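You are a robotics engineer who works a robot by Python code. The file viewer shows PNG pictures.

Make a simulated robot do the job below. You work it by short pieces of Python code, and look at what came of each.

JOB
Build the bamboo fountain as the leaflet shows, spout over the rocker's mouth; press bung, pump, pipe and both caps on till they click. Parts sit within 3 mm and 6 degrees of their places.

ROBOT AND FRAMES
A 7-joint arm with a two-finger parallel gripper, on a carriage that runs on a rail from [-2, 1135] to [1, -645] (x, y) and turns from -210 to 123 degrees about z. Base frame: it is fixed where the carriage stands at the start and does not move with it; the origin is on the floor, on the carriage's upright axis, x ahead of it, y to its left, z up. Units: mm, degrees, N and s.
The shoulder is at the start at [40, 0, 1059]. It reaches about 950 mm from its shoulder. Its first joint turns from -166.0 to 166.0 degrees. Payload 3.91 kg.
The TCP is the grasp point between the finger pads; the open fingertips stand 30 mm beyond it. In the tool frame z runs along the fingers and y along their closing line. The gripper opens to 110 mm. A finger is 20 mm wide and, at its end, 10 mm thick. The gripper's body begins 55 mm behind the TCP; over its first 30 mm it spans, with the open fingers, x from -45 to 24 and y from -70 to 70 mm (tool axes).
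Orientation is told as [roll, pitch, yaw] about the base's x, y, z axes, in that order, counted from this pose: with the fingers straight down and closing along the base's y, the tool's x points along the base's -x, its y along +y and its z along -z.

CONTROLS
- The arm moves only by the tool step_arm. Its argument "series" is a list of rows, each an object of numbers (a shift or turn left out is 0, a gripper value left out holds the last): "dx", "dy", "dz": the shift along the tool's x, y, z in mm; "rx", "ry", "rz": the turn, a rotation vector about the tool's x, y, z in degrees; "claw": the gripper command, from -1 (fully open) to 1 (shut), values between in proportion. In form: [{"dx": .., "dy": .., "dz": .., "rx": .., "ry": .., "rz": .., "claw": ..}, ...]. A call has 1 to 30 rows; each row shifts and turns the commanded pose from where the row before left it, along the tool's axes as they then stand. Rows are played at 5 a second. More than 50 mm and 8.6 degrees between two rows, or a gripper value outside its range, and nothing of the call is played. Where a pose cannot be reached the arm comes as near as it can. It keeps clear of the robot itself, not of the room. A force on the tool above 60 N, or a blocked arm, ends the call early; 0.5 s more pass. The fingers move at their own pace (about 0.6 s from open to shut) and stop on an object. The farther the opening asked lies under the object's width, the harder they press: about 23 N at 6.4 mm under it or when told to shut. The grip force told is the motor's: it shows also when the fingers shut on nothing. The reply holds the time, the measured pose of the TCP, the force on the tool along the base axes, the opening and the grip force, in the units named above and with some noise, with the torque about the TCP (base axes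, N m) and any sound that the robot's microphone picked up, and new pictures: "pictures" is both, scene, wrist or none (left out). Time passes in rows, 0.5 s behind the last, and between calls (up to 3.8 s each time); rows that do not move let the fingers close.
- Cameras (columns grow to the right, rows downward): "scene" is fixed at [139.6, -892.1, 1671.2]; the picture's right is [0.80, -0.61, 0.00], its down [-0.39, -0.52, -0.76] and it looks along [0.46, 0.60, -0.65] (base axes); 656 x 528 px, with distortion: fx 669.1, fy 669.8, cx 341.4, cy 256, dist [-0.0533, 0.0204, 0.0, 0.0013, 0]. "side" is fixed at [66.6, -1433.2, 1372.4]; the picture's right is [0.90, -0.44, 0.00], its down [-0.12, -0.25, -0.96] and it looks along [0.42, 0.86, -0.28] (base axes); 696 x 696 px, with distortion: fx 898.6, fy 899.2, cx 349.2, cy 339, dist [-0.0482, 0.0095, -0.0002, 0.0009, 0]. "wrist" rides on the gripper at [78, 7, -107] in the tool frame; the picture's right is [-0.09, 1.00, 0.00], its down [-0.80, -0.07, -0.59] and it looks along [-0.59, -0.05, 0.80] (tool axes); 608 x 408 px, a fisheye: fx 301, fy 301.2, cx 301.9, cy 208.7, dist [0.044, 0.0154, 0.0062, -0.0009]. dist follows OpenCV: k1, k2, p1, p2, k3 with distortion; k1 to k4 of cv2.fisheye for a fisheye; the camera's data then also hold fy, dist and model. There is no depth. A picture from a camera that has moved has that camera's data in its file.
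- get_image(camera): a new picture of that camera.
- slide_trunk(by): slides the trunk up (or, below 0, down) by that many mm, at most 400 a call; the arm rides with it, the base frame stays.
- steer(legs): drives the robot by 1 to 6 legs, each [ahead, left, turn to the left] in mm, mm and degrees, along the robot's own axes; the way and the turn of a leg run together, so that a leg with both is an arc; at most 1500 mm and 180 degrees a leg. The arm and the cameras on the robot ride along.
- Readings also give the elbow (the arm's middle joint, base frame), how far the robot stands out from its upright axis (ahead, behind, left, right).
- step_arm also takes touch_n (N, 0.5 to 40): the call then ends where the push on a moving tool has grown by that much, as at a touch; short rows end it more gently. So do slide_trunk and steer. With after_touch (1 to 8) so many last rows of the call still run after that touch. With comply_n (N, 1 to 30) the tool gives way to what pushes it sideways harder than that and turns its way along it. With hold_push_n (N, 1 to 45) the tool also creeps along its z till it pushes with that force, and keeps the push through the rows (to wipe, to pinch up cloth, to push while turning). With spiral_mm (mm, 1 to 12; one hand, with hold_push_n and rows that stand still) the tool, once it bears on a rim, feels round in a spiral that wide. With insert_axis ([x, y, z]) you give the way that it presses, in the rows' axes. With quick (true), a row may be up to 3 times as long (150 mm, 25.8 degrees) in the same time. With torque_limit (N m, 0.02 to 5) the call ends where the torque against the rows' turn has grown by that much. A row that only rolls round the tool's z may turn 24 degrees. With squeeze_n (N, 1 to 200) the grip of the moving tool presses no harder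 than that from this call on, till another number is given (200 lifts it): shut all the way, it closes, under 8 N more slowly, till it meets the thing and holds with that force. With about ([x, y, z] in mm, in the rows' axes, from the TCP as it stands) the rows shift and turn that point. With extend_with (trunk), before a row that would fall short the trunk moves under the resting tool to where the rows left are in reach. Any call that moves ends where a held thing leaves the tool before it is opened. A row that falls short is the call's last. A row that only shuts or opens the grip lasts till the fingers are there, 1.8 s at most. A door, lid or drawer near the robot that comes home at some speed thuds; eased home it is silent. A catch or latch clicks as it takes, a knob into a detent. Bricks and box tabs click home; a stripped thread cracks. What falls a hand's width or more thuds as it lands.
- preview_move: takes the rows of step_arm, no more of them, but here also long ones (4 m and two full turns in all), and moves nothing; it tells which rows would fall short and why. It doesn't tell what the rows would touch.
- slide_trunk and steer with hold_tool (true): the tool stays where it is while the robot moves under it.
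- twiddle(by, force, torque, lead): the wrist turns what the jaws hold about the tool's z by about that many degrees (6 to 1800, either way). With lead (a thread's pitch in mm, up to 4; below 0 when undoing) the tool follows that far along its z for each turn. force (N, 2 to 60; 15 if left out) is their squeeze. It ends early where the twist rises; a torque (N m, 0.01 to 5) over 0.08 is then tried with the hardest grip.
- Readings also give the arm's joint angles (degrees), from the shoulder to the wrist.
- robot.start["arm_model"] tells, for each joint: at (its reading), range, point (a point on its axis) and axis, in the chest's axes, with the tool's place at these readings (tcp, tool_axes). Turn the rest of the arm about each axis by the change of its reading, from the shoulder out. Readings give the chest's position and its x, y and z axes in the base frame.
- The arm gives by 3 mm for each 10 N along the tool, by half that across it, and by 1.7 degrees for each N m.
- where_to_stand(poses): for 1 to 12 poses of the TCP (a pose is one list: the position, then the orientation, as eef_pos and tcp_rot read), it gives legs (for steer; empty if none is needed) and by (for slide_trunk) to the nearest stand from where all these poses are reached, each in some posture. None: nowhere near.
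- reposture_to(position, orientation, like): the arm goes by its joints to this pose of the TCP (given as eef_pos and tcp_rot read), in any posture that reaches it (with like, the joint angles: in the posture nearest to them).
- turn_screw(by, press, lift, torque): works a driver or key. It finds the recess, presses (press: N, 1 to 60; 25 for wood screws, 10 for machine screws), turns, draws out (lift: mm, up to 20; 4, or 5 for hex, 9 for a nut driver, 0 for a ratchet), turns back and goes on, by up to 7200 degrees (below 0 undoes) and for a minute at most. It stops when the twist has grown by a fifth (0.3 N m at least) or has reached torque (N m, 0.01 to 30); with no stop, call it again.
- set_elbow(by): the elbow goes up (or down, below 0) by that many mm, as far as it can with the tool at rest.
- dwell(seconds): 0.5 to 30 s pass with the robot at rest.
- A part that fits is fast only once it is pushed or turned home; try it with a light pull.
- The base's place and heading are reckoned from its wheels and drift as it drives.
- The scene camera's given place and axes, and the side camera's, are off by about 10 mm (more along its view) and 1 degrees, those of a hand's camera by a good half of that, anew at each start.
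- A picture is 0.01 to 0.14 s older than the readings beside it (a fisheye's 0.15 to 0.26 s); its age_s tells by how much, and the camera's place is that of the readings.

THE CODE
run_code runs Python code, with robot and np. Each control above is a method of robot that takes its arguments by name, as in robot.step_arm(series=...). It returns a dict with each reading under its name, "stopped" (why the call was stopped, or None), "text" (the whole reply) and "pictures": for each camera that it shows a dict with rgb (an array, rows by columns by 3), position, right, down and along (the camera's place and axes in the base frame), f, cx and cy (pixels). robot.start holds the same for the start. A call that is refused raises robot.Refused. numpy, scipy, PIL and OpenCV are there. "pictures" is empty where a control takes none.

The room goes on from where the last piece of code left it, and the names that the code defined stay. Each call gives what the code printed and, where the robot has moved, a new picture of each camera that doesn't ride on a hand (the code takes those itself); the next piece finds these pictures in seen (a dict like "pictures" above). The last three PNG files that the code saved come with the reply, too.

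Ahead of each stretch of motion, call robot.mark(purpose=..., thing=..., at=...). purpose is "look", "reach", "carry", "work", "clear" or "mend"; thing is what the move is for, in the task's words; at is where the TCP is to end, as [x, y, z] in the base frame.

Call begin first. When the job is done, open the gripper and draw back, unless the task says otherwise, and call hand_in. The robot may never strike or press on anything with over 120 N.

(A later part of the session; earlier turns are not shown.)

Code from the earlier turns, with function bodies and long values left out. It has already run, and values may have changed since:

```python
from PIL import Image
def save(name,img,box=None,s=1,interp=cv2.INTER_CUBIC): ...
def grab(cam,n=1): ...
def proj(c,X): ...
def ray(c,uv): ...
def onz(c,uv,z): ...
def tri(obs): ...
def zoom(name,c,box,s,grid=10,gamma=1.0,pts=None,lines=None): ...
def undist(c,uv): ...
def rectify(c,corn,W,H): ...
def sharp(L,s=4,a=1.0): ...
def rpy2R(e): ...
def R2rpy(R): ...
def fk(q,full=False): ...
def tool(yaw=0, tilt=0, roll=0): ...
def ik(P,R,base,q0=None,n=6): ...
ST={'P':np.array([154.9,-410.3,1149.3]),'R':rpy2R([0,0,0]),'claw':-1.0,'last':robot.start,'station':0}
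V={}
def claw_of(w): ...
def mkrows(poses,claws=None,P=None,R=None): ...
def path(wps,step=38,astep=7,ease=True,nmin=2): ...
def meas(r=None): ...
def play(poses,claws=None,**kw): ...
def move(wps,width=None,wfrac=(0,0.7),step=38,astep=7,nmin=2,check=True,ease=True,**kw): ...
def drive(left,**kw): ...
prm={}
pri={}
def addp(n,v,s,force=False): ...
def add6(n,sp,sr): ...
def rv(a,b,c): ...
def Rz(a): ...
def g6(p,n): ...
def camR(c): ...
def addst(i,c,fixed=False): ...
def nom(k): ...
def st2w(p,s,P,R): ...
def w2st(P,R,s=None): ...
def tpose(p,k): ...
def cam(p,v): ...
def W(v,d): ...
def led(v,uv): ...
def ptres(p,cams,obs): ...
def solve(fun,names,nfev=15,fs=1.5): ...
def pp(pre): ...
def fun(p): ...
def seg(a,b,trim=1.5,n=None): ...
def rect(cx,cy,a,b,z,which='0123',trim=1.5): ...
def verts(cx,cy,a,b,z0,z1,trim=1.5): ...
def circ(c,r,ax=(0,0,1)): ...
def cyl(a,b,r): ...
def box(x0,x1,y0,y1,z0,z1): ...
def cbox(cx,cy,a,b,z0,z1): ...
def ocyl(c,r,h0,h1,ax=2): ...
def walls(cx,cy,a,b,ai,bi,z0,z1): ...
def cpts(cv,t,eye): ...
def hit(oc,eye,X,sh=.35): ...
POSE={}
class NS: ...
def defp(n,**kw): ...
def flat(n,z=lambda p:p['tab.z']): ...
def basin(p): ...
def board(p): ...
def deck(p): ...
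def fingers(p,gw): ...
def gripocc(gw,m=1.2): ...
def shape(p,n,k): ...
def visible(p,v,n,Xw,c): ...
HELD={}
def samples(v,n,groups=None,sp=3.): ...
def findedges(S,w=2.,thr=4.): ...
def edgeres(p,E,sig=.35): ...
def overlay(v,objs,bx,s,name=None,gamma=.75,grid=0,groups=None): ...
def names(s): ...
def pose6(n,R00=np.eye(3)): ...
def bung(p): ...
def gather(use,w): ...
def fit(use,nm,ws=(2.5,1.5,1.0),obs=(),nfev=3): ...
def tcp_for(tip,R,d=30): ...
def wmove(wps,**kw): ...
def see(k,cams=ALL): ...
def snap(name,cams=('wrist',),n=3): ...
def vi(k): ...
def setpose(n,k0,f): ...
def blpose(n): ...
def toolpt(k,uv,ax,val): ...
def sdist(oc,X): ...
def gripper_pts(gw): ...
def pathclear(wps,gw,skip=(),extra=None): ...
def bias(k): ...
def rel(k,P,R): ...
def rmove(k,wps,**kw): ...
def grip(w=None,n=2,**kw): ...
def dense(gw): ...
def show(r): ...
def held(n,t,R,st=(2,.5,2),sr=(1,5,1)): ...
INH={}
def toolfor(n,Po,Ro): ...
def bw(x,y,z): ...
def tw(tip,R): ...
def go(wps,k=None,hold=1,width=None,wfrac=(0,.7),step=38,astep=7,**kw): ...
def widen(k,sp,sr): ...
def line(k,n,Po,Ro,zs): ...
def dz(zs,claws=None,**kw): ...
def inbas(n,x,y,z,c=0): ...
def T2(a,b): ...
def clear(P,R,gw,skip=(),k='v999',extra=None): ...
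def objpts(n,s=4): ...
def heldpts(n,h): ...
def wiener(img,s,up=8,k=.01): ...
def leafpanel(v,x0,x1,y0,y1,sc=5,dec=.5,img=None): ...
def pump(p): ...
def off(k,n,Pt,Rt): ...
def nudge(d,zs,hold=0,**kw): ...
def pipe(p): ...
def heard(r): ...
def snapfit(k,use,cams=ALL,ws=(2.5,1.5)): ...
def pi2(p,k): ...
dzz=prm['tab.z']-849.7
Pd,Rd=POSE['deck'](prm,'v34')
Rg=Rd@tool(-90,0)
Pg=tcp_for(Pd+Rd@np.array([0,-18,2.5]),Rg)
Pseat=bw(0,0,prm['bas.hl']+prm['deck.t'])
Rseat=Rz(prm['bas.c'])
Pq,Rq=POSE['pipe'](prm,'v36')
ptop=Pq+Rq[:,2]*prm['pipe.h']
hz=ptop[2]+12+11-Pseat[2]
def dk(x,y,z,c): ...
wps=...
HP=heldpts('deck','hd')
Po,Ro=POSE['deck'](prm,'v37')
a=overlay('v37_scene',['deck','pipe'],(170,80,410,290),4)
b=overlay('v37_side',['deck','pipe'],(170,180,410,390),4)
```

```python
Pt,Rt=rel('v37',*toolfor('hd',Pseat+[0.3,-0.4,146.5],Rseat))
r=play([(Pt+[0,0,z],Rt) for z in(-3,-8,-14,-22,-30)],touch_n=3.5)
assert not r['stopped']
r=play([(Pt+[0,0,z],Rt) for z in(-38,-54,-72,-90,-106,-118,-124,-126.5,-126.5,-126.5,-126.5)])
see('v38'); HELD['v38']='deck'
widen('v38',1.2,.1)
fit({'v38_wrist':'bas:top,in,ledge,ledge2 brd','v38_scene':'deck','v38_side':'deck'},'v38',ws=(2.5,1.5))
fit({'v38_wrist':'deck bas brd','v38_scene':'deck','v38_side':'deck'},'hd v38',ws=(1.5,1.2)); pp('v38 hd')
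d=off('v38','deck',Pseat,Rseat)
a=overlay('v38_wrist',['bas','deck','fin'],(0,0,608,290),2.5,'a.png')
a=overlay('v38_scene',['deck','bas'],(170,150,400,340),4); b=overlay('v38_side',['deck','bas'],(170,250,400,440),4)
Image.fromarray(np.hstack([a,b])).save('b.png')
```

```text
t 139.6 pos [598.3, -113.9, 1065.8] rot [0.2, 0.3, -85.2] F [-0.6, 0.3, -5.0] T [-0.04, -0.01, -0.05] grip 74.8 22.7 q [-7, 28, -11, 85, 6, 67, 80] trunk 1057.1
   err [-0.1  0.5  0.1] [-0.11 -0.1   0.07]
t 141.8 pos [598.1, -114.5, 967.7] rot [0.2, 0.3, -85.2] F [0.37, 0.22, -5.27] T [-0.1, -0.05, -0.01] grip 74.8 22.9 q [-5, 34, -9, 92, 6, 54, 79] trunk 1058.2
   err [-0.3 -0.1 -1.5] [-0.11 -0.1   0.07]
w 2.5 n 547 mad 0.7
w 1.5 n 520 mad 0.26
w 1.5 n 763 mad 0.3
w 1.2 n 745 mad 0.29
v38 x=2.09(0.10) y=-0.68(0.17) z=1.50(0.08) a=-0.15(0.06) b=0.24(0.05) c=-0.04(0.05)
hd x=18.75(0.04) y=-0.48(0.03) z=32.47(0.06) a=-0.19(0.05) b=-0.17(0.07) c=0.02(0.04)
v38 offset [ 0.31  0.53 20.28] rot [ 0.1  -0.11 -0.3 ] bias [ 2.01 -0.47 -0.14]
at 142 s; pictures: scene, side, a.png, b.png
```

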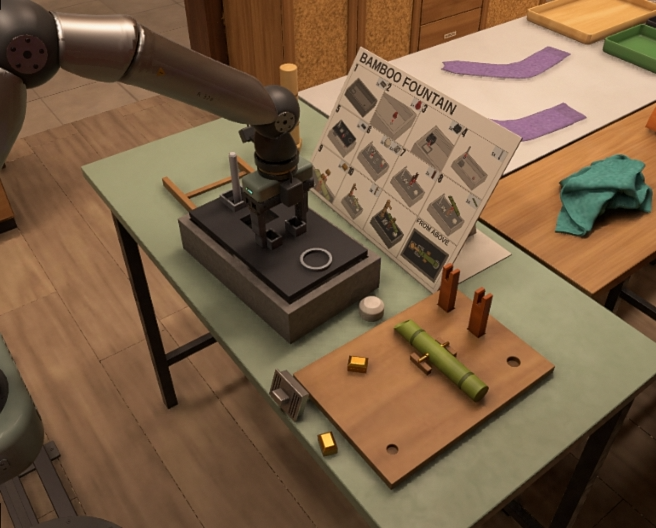

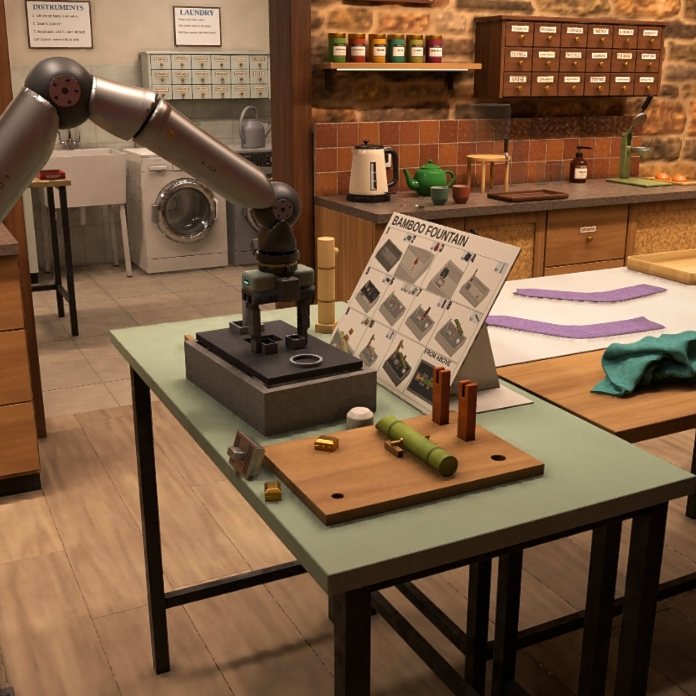

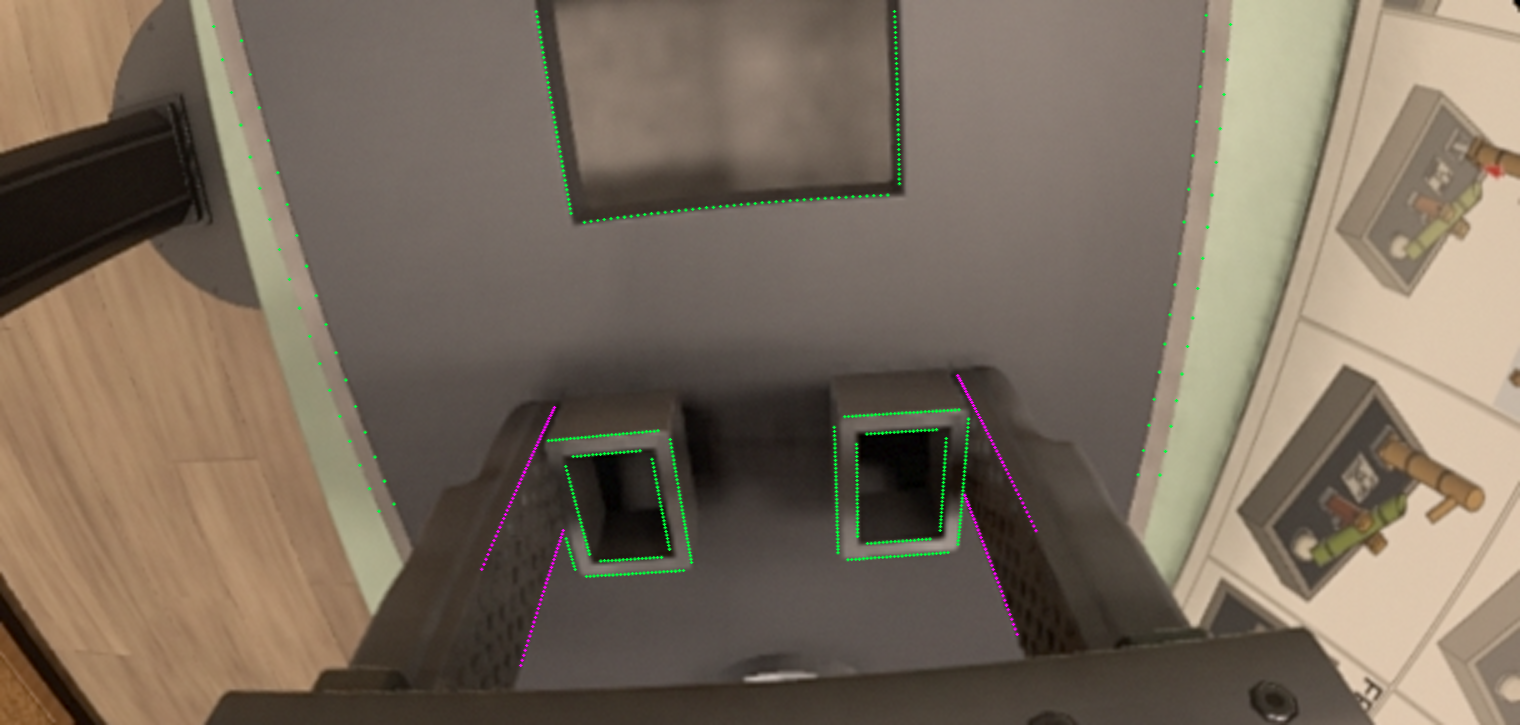

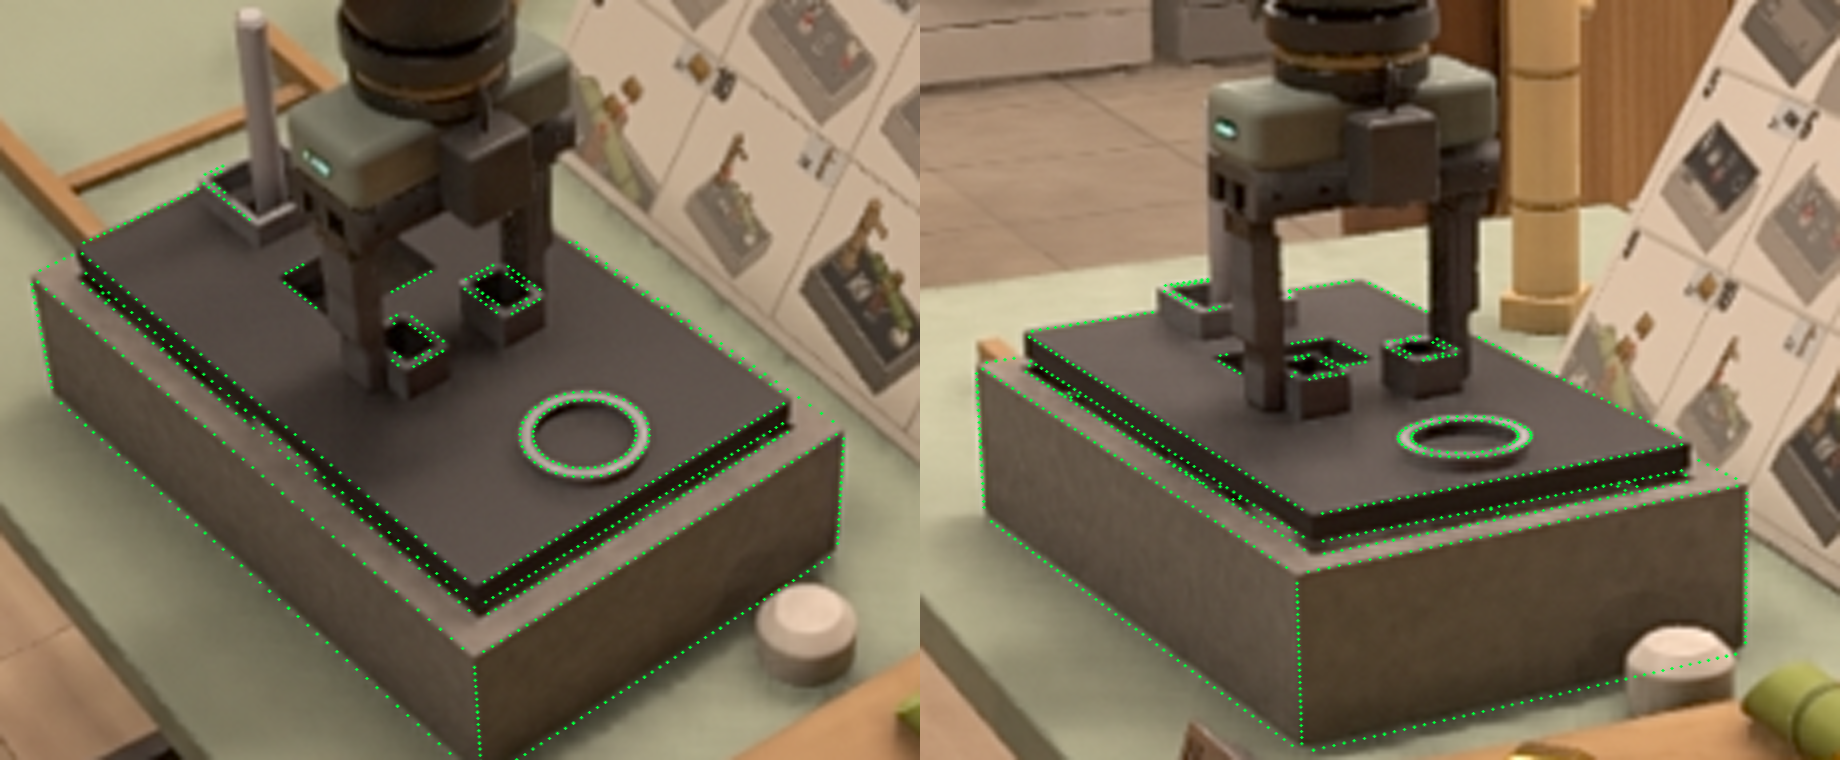

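```python
r=play(line('v38','hd',Pseat+[0.1,0.1,0],Rseat,[18.5,17,17,17,17]))
see('v39'); HELD['v39']='deck'; widen('v39',1.2,.1)
for c in 'xyzabc': prm['v39.'+c]=prm['v38.'+c]*.7
fit({'v39_wrist':'bas:top brd','v39_scene':'deck','v39_side':'deck'},'v39',ws=(2,1.5,1.2)); pp('v39')
d=off('v39','deck',Pseat,Rseat)
```

```text
t 142.9 pos [598.7, -113.9, 966.1] rot [0.2, 0.3, -85.2] F [-0.15, 0.51, -5.58] T [-0.07, 0.05, 0.02] grip 74.8 22.8 q [-5, 34, -9, 92, 7, 54, 79] trunk 1058.2
   err [0.3 0.9 0.1] [ 0.   -0.2  -0.23]
w 2 n 554 mad 0.41
w 1.5 n 564 mad 0.43
w 1.2 n 535 mad 0.38
v39 x=2.13(0.09) y=-0.85(0.15) z=-0.13(0.07) a=-0.01(0.03) b=0.19(0.05) c=-0.04(0.05)
v39 offset [ 0.38  0.28 16.92] rot [ 0.19 -0.12 -0.26] bias [ 2.12 -0.39 -0.28]
at 143 s; pictures: scene, side
```

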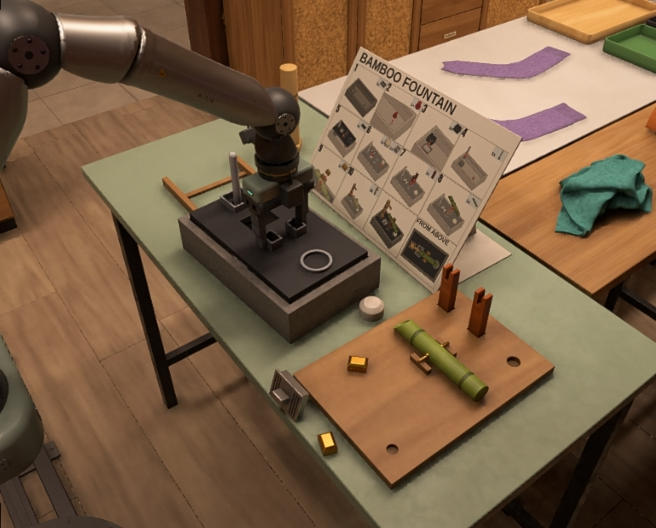

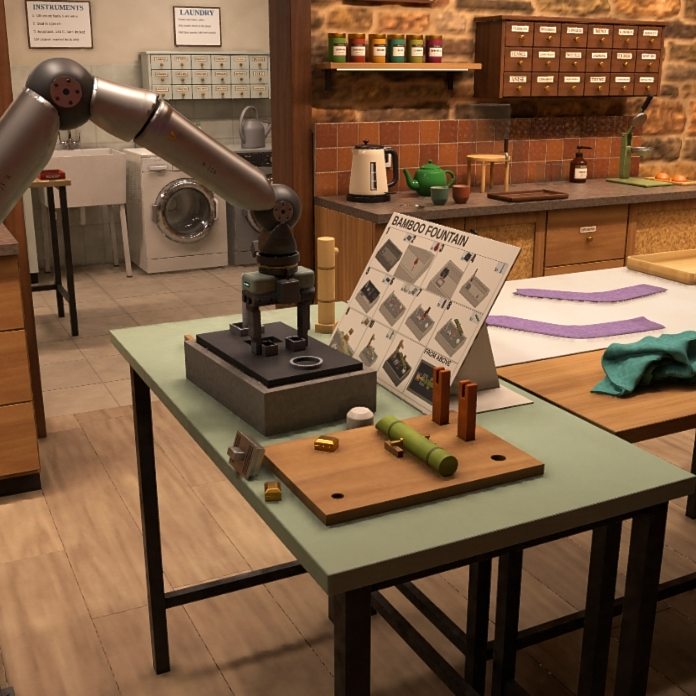

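```python
z0=meas()[0][2]; P0=ST['P']+np.array([-0.35,-0.15,0]); Rn=Rz(0.33)@ST['R']
r=play([(P0+[0,0,z],Rn) for z in(0,-1,-2.5,-4.5,-8,-12,-15,-16.5,-18,-19.5,-21)],touch_n=6); print('sank',z0-meas()[0][2])
see('v40'); HELD['v40']='deck'; widen('v40',1.2,.1)
for c in 'xyzabc': prm['v40.'+c]=prm['v39.'+c]*.7
fit({'v40_wrist':'bas:top,in','v40_scene':'deck','v40_side':'deck'},'v40',ws=(2,1.5,1.2)); d=off('v40','deck',Pseat,Rseat)
a=zoom(None,V['v40_scene'],(170,150,400,340),4,0,.7); b=zoom(None,V['v40_side'],(170,250,400,440),4,0,.7)
Image.fromarray(np.hstack([a,b])).save('b.png')
```

```text
t 144.9 pos [597.6, -114.2, 958.2] rot [-0.1, 0.4, -84.5] F [-0.2, 0.5, -5.5] T [-0.14, 0.02, -0.01] grip 74.8 23.1 q [-5, 35, -9, 92, 7, 53, 78] trunk 1058.1
   >> stopped in row 7: the force on the tool changed by as much as was asked; the commanded pose now lies on the row's line, as far along as the tool got
sank 7.899999999999977
w 2 n 338 mad 1.48
w 1.5 n 315 mad 1.14
w 1.2 n 263 mad 0.81
v40 offset [-0.43  2.01  9.31] rot [ 0.06 -0.08  0.47] bias [ 2.19  0.75 -0.09]
at 145 s; pictures: scene, side, b.png
```

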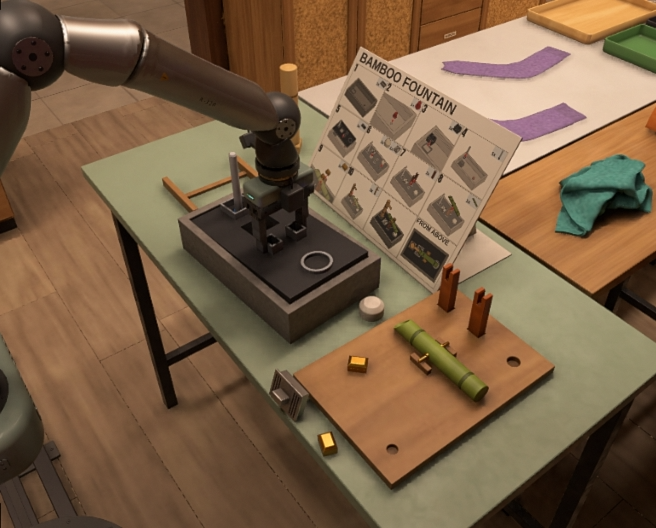

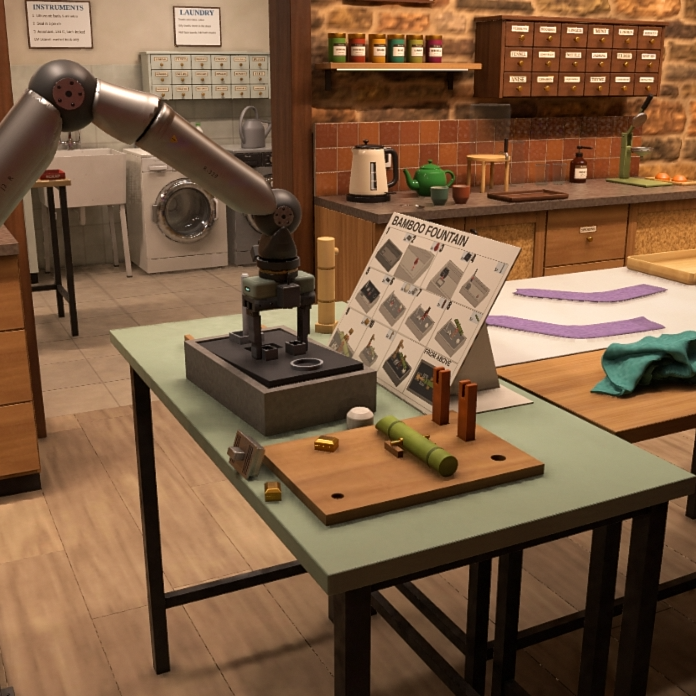

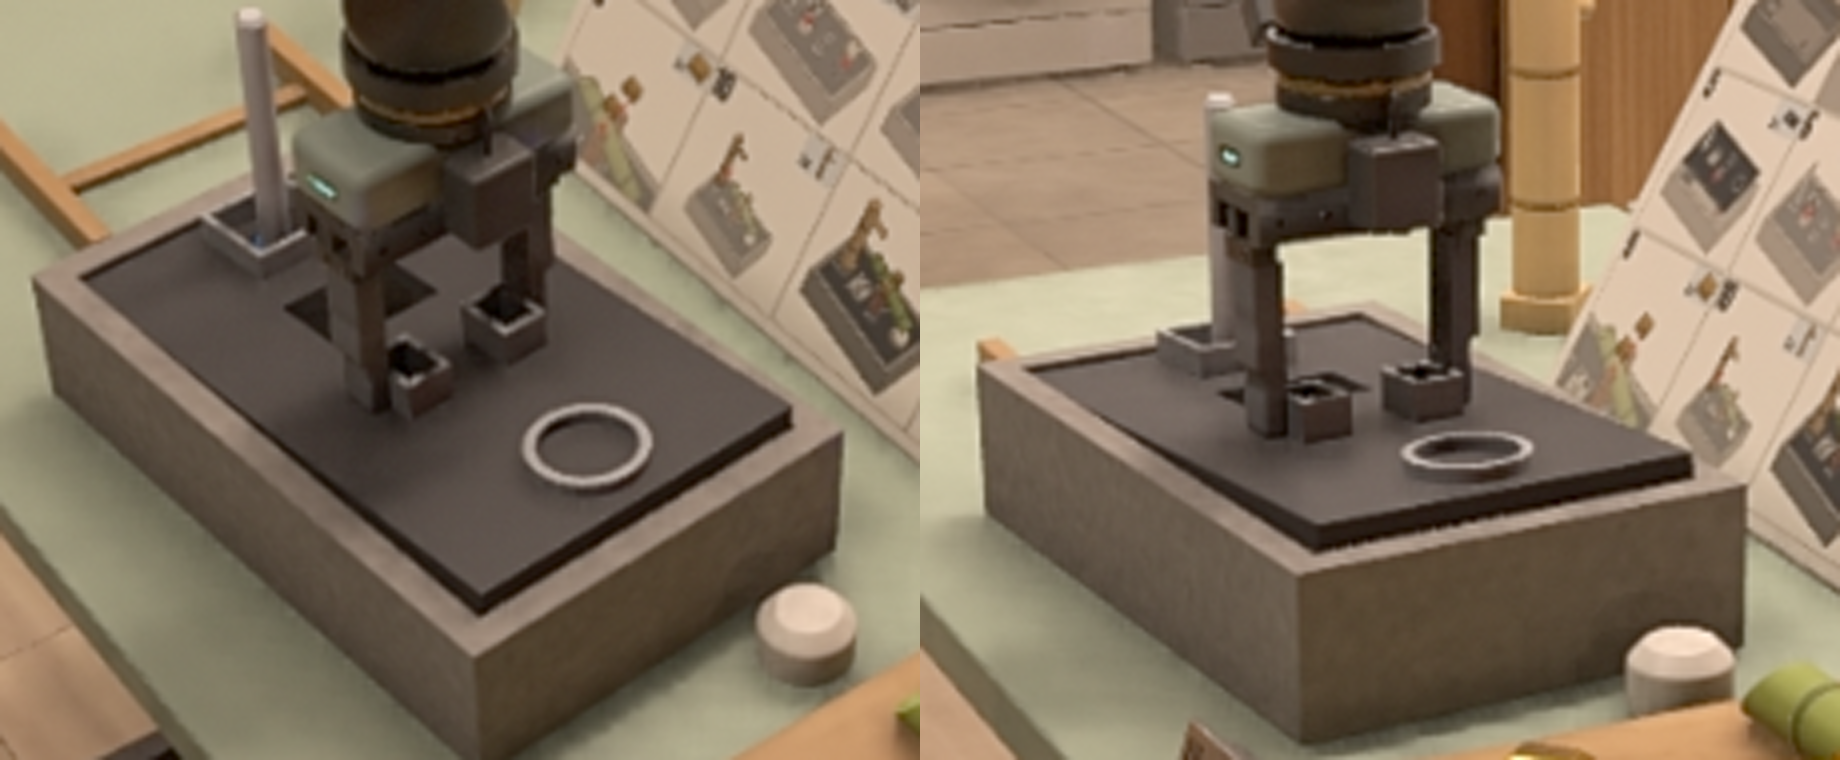

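```python
t,Q=INH['hd'](prm)
setpose('deck',40,held('hd2',t,Q,st=(1.5,.3,1.5),sr=(.15,4,.15))); prm['hd2.b']=-3.
for c in 'xyzabc': prm['v40.'+c]=prm['v39.'+c]*.7
best=None
for b in(-3.,3.):
    prm['hd2.b']=b; prm['hd2.x']=t[0]; prm['hd2.z']=t[2]; E=gather({'v40_scene':'deck','v40_side':'deck'},2); r_=edgeres(prm,E); print(b,len(r_),np.median(np.abs(r_)))
    if best is None or len(r_)>best[0]: best=(len(r_),b)
prm['hd2.b']=best[1]
fit({'v40_wrist':'deck:g,uo,ui bas:top','v40_scene':'deck:top,po,pi,g,uo,ui,ro,ri','v40_side':'deck:top,po,pi,g,uo,ui,ro,ri'},'hd2 v40',ws=(4,2.5,1.5,1.2)); pp('v40 hd2')
d=off('v40','deck',Pseat,Rseat)
def corners(k):
    Po,Ro=POSE['deck'](prm,k); Pb_,Rb_=POSE['bas'](prm,k)
    for sx,sy in((-1,-1),(1,-1),(-1,1),(1,1)): print((sx,sy),Rb_.T@(Po+Ro@np.array([sx*prm['deck.a'],sy*prm['deck.b'],-prm['deck.t']])-Pb_))
    print('hole',Rb_.T@(Po+Ro@np.array([0,110,0])-Pb_),Rb_.T@(Po+Ro@np.array([0,110,-11])-Pb_))
corners('v40'); print(prm['bas.ai'],prm['bas.bi'],prm['bas.h'],prm['bas.hl'])
a=overlay('v40_wrist',['bas','deck','fin'],(0,0,608,290),2.5,'a.png')
a=overlay('v40_scene',['deck','bas'],(270,230,390,330),8); b=overlay('v40_side',['deck','bas'],(255,320,385,420),8)
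Image.fromarray(np.hstack([a,b])).save('b.png')
```

```text
-3.0 442 1.05742189214747
3.0 251 1.6286946203297998
w 4 n 688 mad 0.67
w 2.5 n 687 mad 0.54
w 1.5 n 646 mad 0.41
w 1.2 n 618 mad 0.37
v40 x=2.80(0.11) y=-0.89(0.19) z=-0.22(0.09) a=-0.10(0.07) b=0.20(0.06) c=-0.00(0.06)
hd2 x=17.99(0.05) y=-0.50(0.03) z=33.58(0.08) a=-0.04(0.08) b=-3.21(0.08) c=-0.07(0.05)
v40 offset [-0.16 -0.34  8.32] rot [-3.05  0.07  0.43] bias [ 2.7  -0.86 -0.  ]
(-1, -1) [ -83.04 -145.07   71.88]
(1, -1) [  84.88 -143.8    71.64]
(-1, 1) [-85.22 141.96  56.58]
(1, 1) [ 82.7  143.22  56.34]
hole [ -1.   109.51  69.27] [ -1.01 108.92  58.29]
85.16032082227511 145.0276202780791 71.37157831933786 55.77860757296186
at 145 s; pictures: a.png, b.png
```

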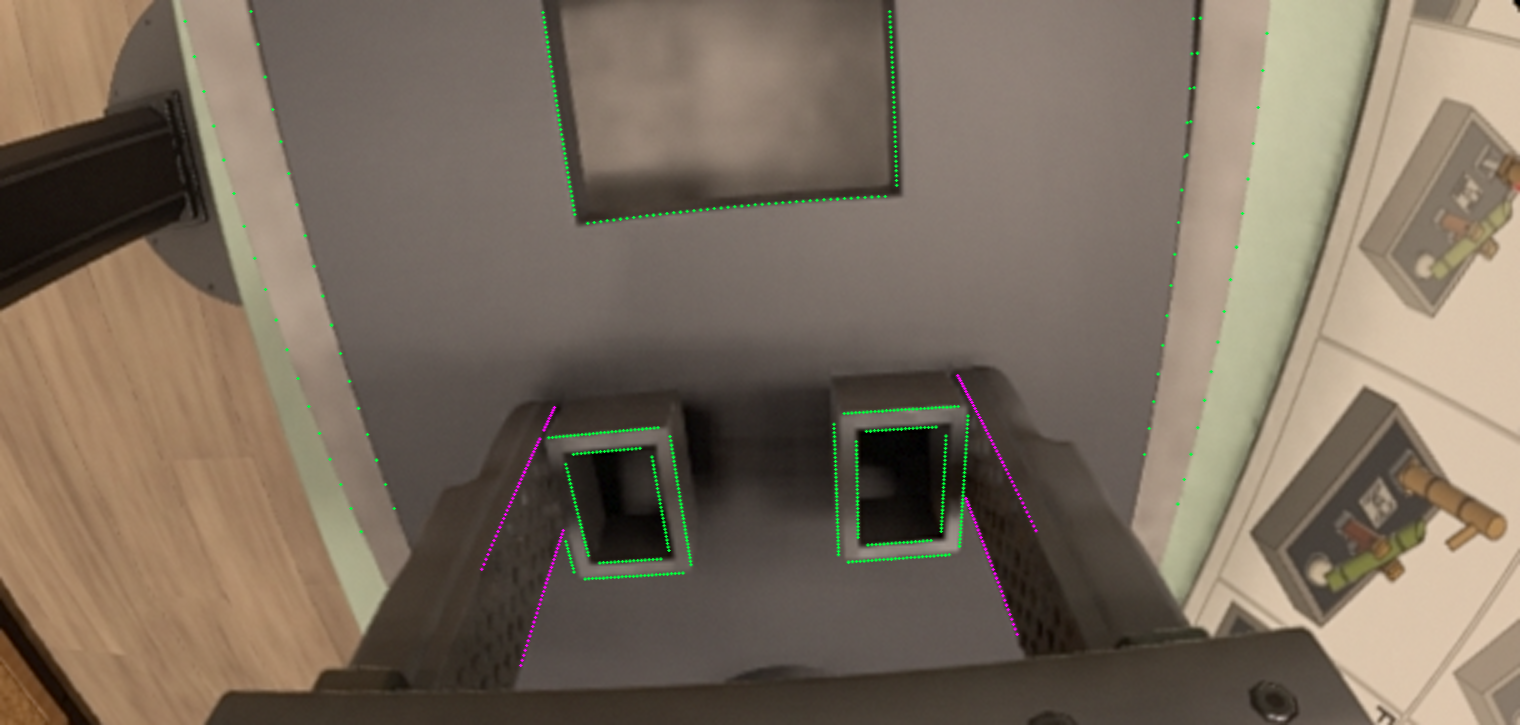

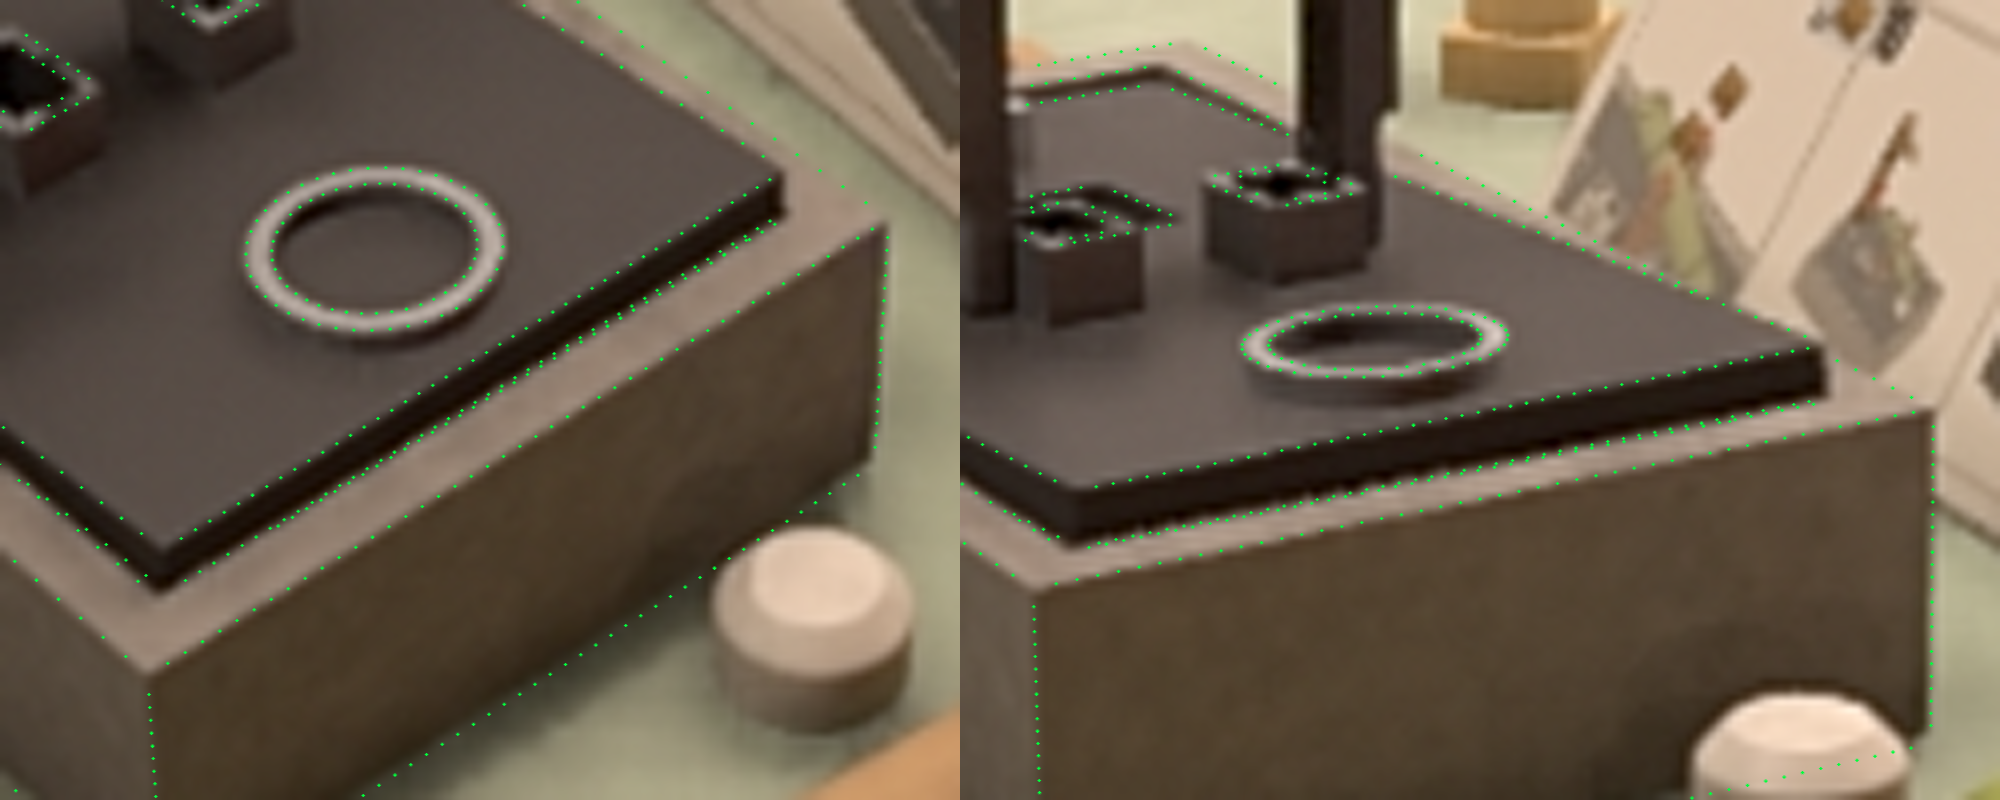

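```python
Po,Ro=POSE['deck'](prm,'v40'); e0=np.array([0,prm['deck.b'],-prm['deck.t']]); piv=bw(0,143.45,56.5)
poses=[]
for a,zp in((3.05,0),(3.05,0),(2.85,0),(2.5,0),(2.0,0),(1.3,0),(.6,-.2),(0.1,-.5),(0,-1.5),(0,-2.5),(0,-3.5)):
    Rk=Rseat@Rz(-0.03)@rv(-a,0,0); poses.append(rel('v40',*toolfor('hd2',piv+[0,0,zp]-Rk@e0,Rk)))
print([ (p-ST['P']).round(1) for p,_ in poses])
z0=meas()[0][2]
r=play(poses,touch_n=6); print('sank',z0-meas()[0][2])
see('v41'); HELD['v41']='deck'
a=zoom(None,V['v41_scene'],(170,150,400,340),4,0,.7); b=zoom(None,V['v41_side'],(170,250,400,440),4,0,.7)
Image.fromarray(np.hstack([a,b])).save('b.png')
```

```text
[array([-0.2,  0.8,  0. ]), array([-0.2,  0.8,  0. ]), array([-0.2,  0.7, -0.5]), array([-0.1,  0.3, -1.5]), array([-0.1, -0.1, -2.9]), array([-0.1, -0.7, -4.9]), array([-0. , -1.2, -7.1]), array([ 0. , -1.6, -8.8]), array([  0. ,  -1.7, -10.1]), array([  0. ,  -1.7, -11.1]), array([  0. ,  -1.7, -12.1])]
t 146.5 pos [597.6, -114.4, 958.3] rot [-0.2, 1.0, -85.1] F [0.1, 0.2, -5.7] T [-0.13, -0.06, -0.03] grip 74.8 22.8 q [-5, 35, -9, 92, 7, 54, 78] trunk 1058.1
   >> stopped in row 6: the force on the tool changed by as much as was asked; the commanded pose now lies on the row's line, as far along as the tool got
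sank -0.09999999999990905
at 147 s; pictures: scene, side, b.png
```

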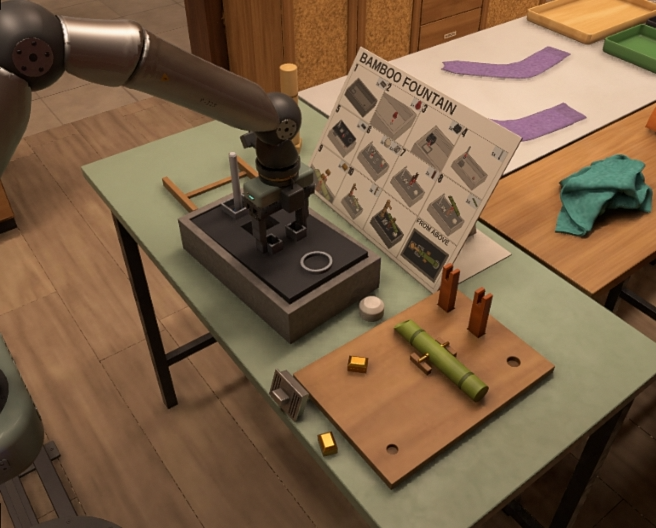

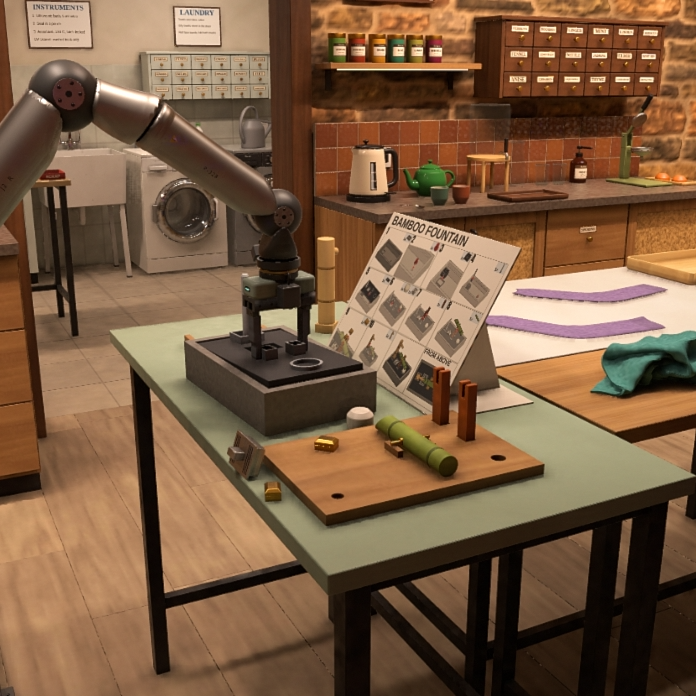

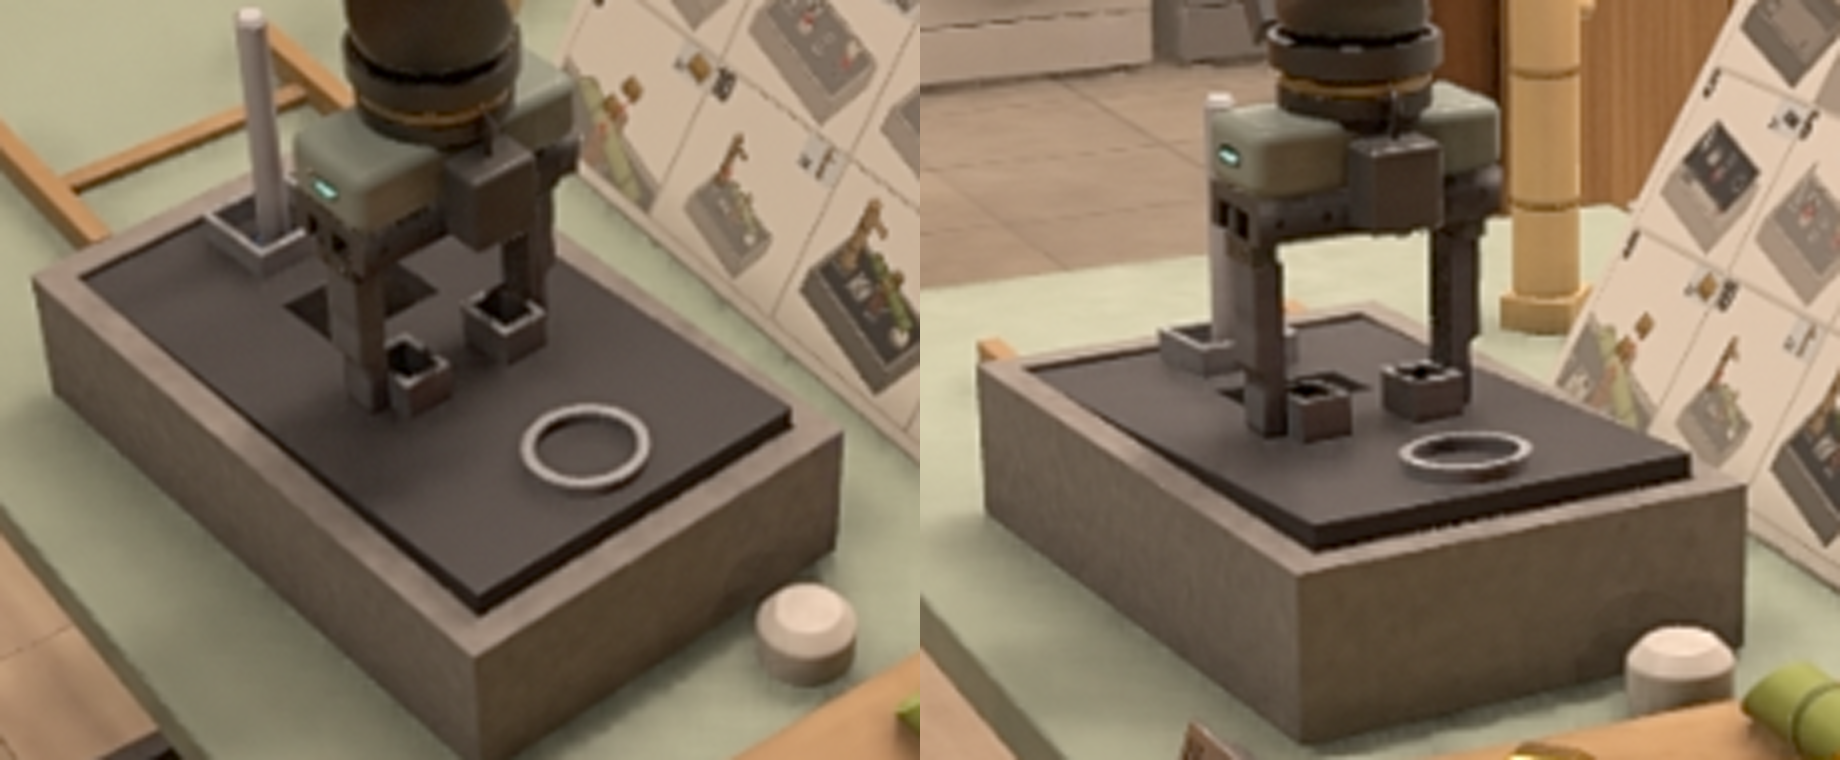

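```python
t,Q=INH['hd2'](prm)
setpose('deck',41,held('hd3',t,Q,st=(1.5,.3,1.5),sr=(.15,2,.15))); prm['hd3.b']=-.5; widen('v41',1.5,.1)
for c in 'xyzabc': prm['v41.'+c]=prm['v40.'+c]*.7
fit({'v41_wrist':'deck:g,uo,ui bas:top','v41_scene':'deck:top,po,pi,g,uo,ui,ro,ri','v41_side':'deck:top,po,pi,g,uo,ui,ro,ri'},'hd3 v41',ws=(3,2,1.5,1.2)); pp('v41 hd3')
d=off('v41','deck',Pseat,Rseat); corners('v41')
a=zoom(None,V['v41_scene'],(180,170,275,230),10,0,.6); b=zoom(None,V['v34_scene'],(180,170,275,230),10,0,.6)
c=zoom(None,V['v41_scene'],(280,245,375,315),10,0,.6); d_=zoom(None,V['v34_scene'],(280,245,375,315),10,0,.6)
Image.fromarray(np.vstack([np.hstack([a,b]),np.hstack([c,d_])])).save('b.png')
```

```text
w 3 n 685 mad 0.59
w 2 n 680 mad 0.47
w 1.5 n 643 mad 0.39
w 1.2 n 621 mad 0.34
v41 x=2.55(0.11) y=-1.00(0.19) z=0.13(0.09) a=-0.10(0.07) b=0.15(0.06) c=0.01(0.06)
hd3 x=17.90(0.05) y=-0.49(0.03) z=33.68(0.08) a=-0.03(0.07) b=-0.54(0.08) c=-0.01(0.05)
v41 offset [-0.06 -0.35  8.47] rot [-3.01 -0.01 -0.06] bias [ 2.62 -0.94 -0.03]
(-1, -1) [ -84.16 -144.37   71.8 ]
(1, -1) [  83.76 -144.54   71.82]
(-1, 1) [-83.87 142.67  56.71]
(1, 1) [ 84.05 142.5   56.73]
hole [  0.05 109.49  69.51] [  0.06 108.92  58.53]
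at 147 s; pictures: b.png
```

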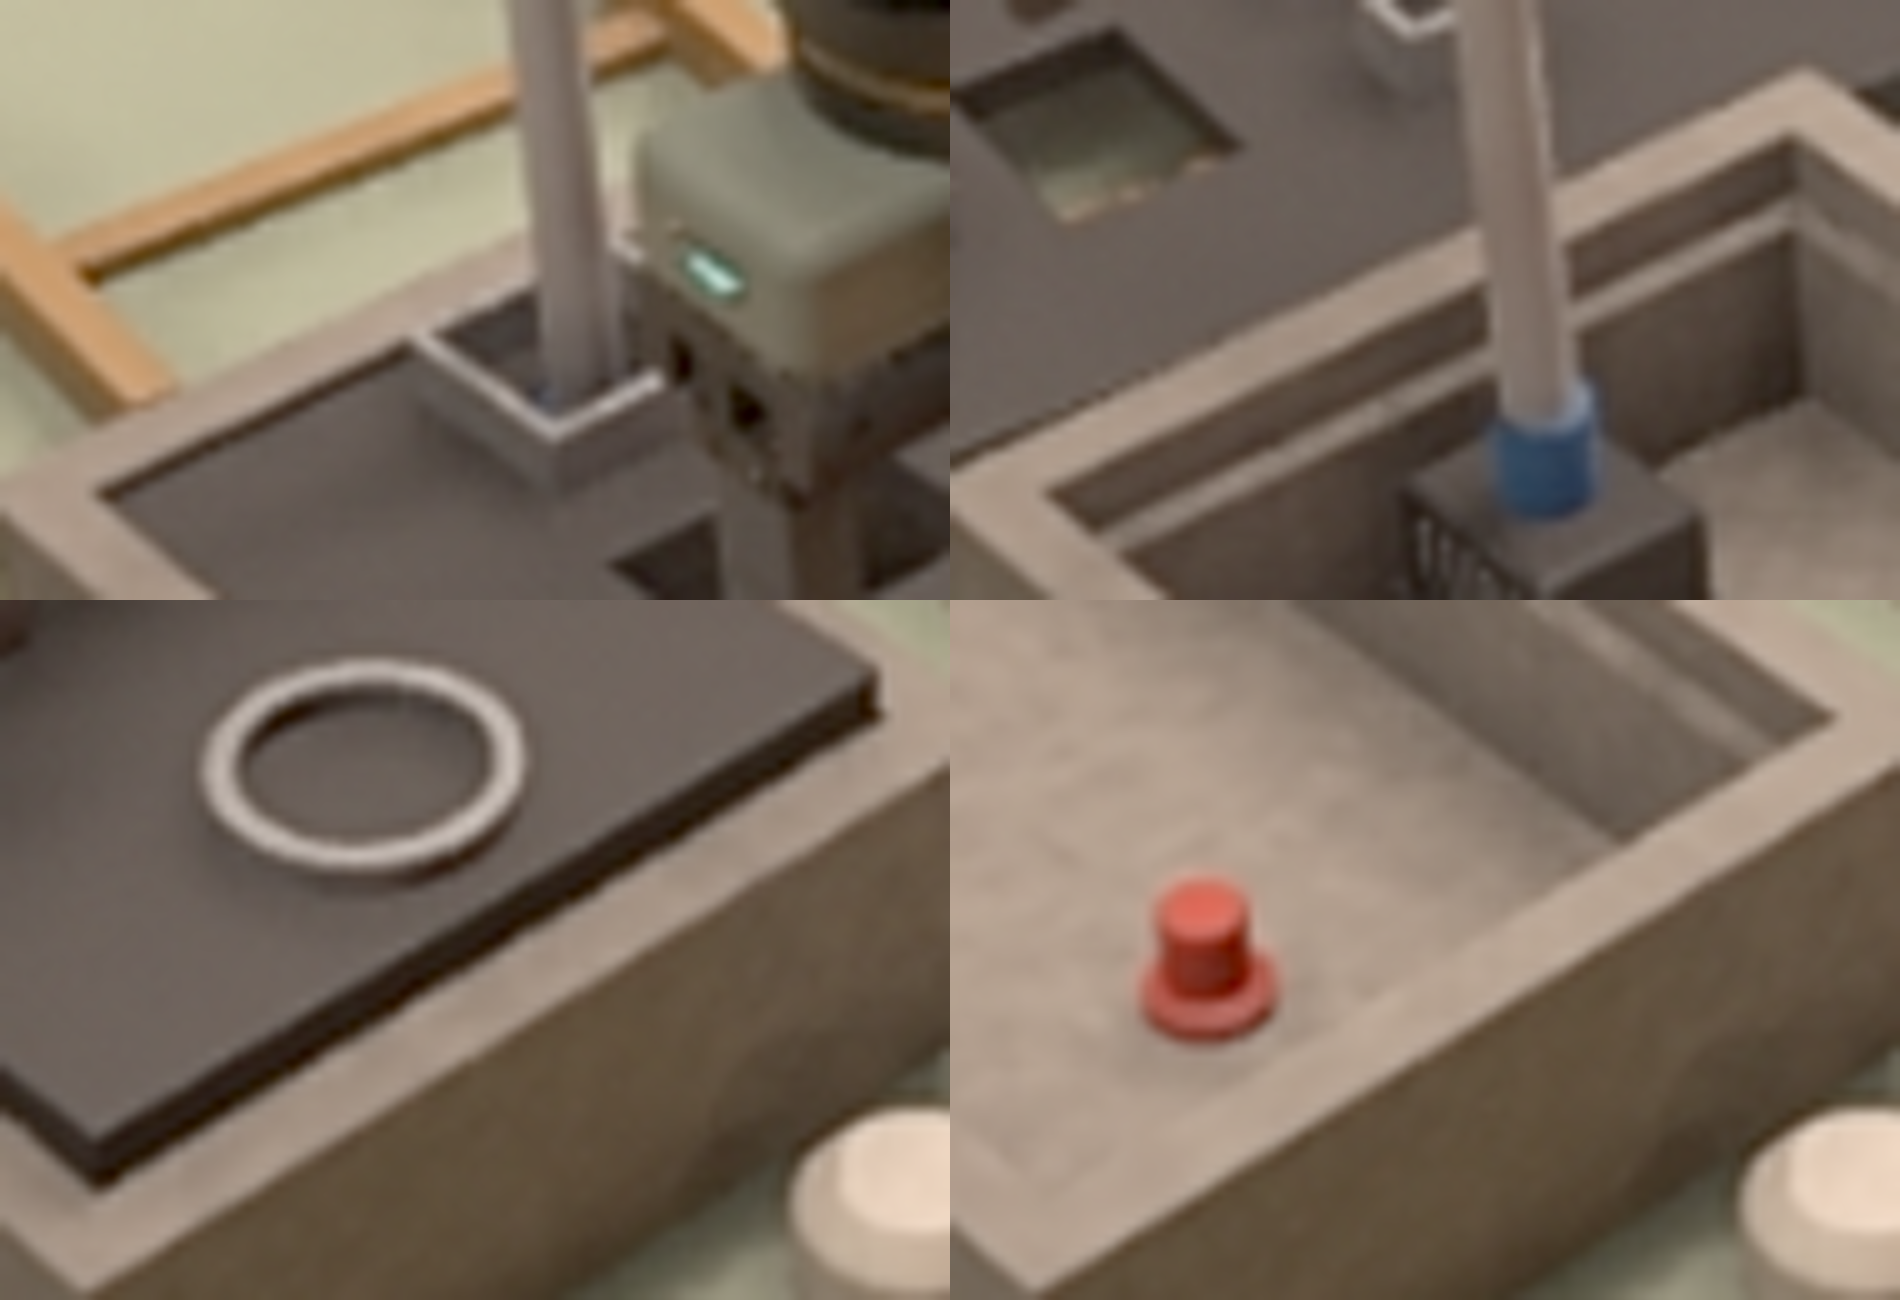

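```python
P0=ST['P'].copy(); Rc=ST['R']; dy=Rseat@np.array([0,1,0.])
r=play([(P0+dy*s+[0,0,.3],Rc) for s in(.9,1.8,1.8,1.8,1.8)])
see('v42'); HELD['v42']='deck'; widen('v42',1.5,.1)
for c in 'xyzabc': prm['v42.'+c]=prm['v41.'+c]*.7
fit({'v42_wrist':'bas:top','v42_scene':'deck:top,po,pi,g,uo,ui,ro,ri','v42_side':'deck:top,po,pi,g,uo,ui,ro,ri'},'v42',ws=(2,1.5,1.2))
d=off('v42','deck',Pseat,Rseat); corners('v42')
```

```text
t 147.6 pos [598.2, -113.0, 958.8] rot [0.0, 1.5, -85.1] F [1.2, -1.68, -5.71] T [-0.18, -0.05, 0.05] grip 74.8 23.2 q [-5, 35, -8, 92, 8, 54, 78] trunk 1058.2
   err [ 0.8 -0.4  0.2] [ 0.52 -0.16 -0.  ]
w 2 n 428 mad 0.38
w 1.5 n 423 mad 0.33
w 1.2 n 419 mad 0.26
v42 offset [-0.26  0.64  8.92] rot [-2.84 -0.01 -0.01] bias [ 2.51 -1.85  0.06]
(-1, -1) [ -84.26 -143.43   71.81]
(1, -1) [  83.67 -143.47   71.85]
(-1, 1) [-84.19 143.66  57.57]
(1, 1) [ 83.74 143.62  57.6 ]
hole [ -0.24 110.51  70.28] [ -0.23 109.96  59.29]
at 148 s; pictures: scene, side
```

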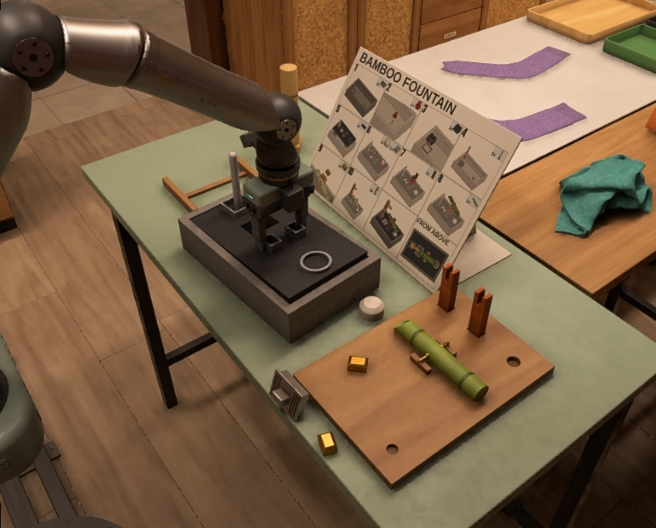

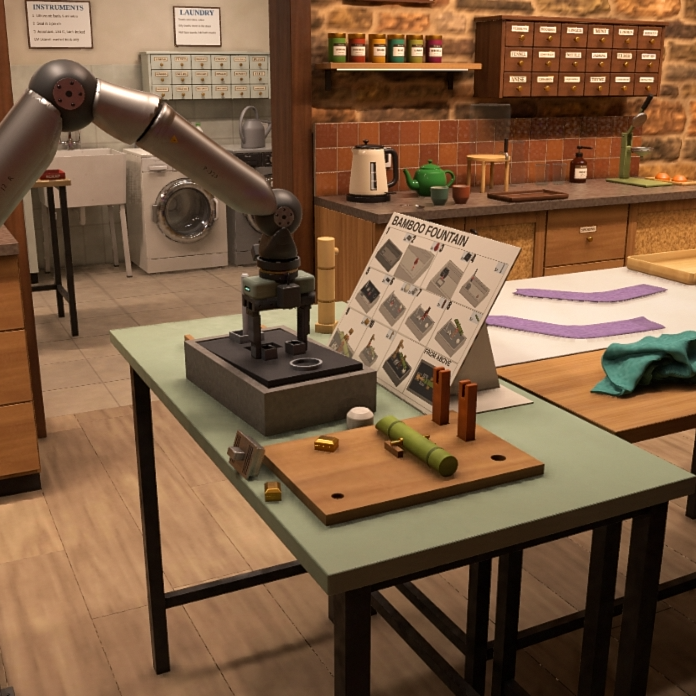

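```python
poses=[]
for a,zp,yy in((2.7,0,0),(2.4,-.2,0),(2.0,-.4,0),(1.4,-.6,-.2),(.7,-.8,-.4),(0.2,-1.2,-.6),(0,-2.2,-.7),(0,-3.4,-.7),(0,-4.6,-.7)):
    Rk=Rseat@rv(-a,0,0); poses.append(rel('v42',*toolfor('hd3',bw(-0.1,143.64+yy,57.6+zp)-Rk@e0,Rk)))
z0=meas()[0][2]
r=play(poses,touch_n=6.5); print('sank',z0-meas()[0][2])
see('v43'); HELD['v43']='deck'
a=zoom(None,V['v43_scene'],(170,150,400,340),4,0,.7); b=zoom(None,V['v43_side'],(170,250,400,440),4,0,.7)
Image.fromarray(np.hstack([a,b])).save('b.png')
```

```text
t 149.9 pos [599.1, -115.2, 948.5] rot [0.0, 4.2, -84.9] F [-0.2, 0.1, -5.1] T [0.01, -0.06, 0.01] grip 74.8 22.7 q [-2, 36, -7, 92, 10, 54, 75] trunk 1058.1
   >> stopped in row 9: the force on the tool changed by as much as was asked; the commanded pose now lies on the row's line, as far along as the tool got
sank 10.299999999999955
at 150 s; pictures: scene, side, b.png
```

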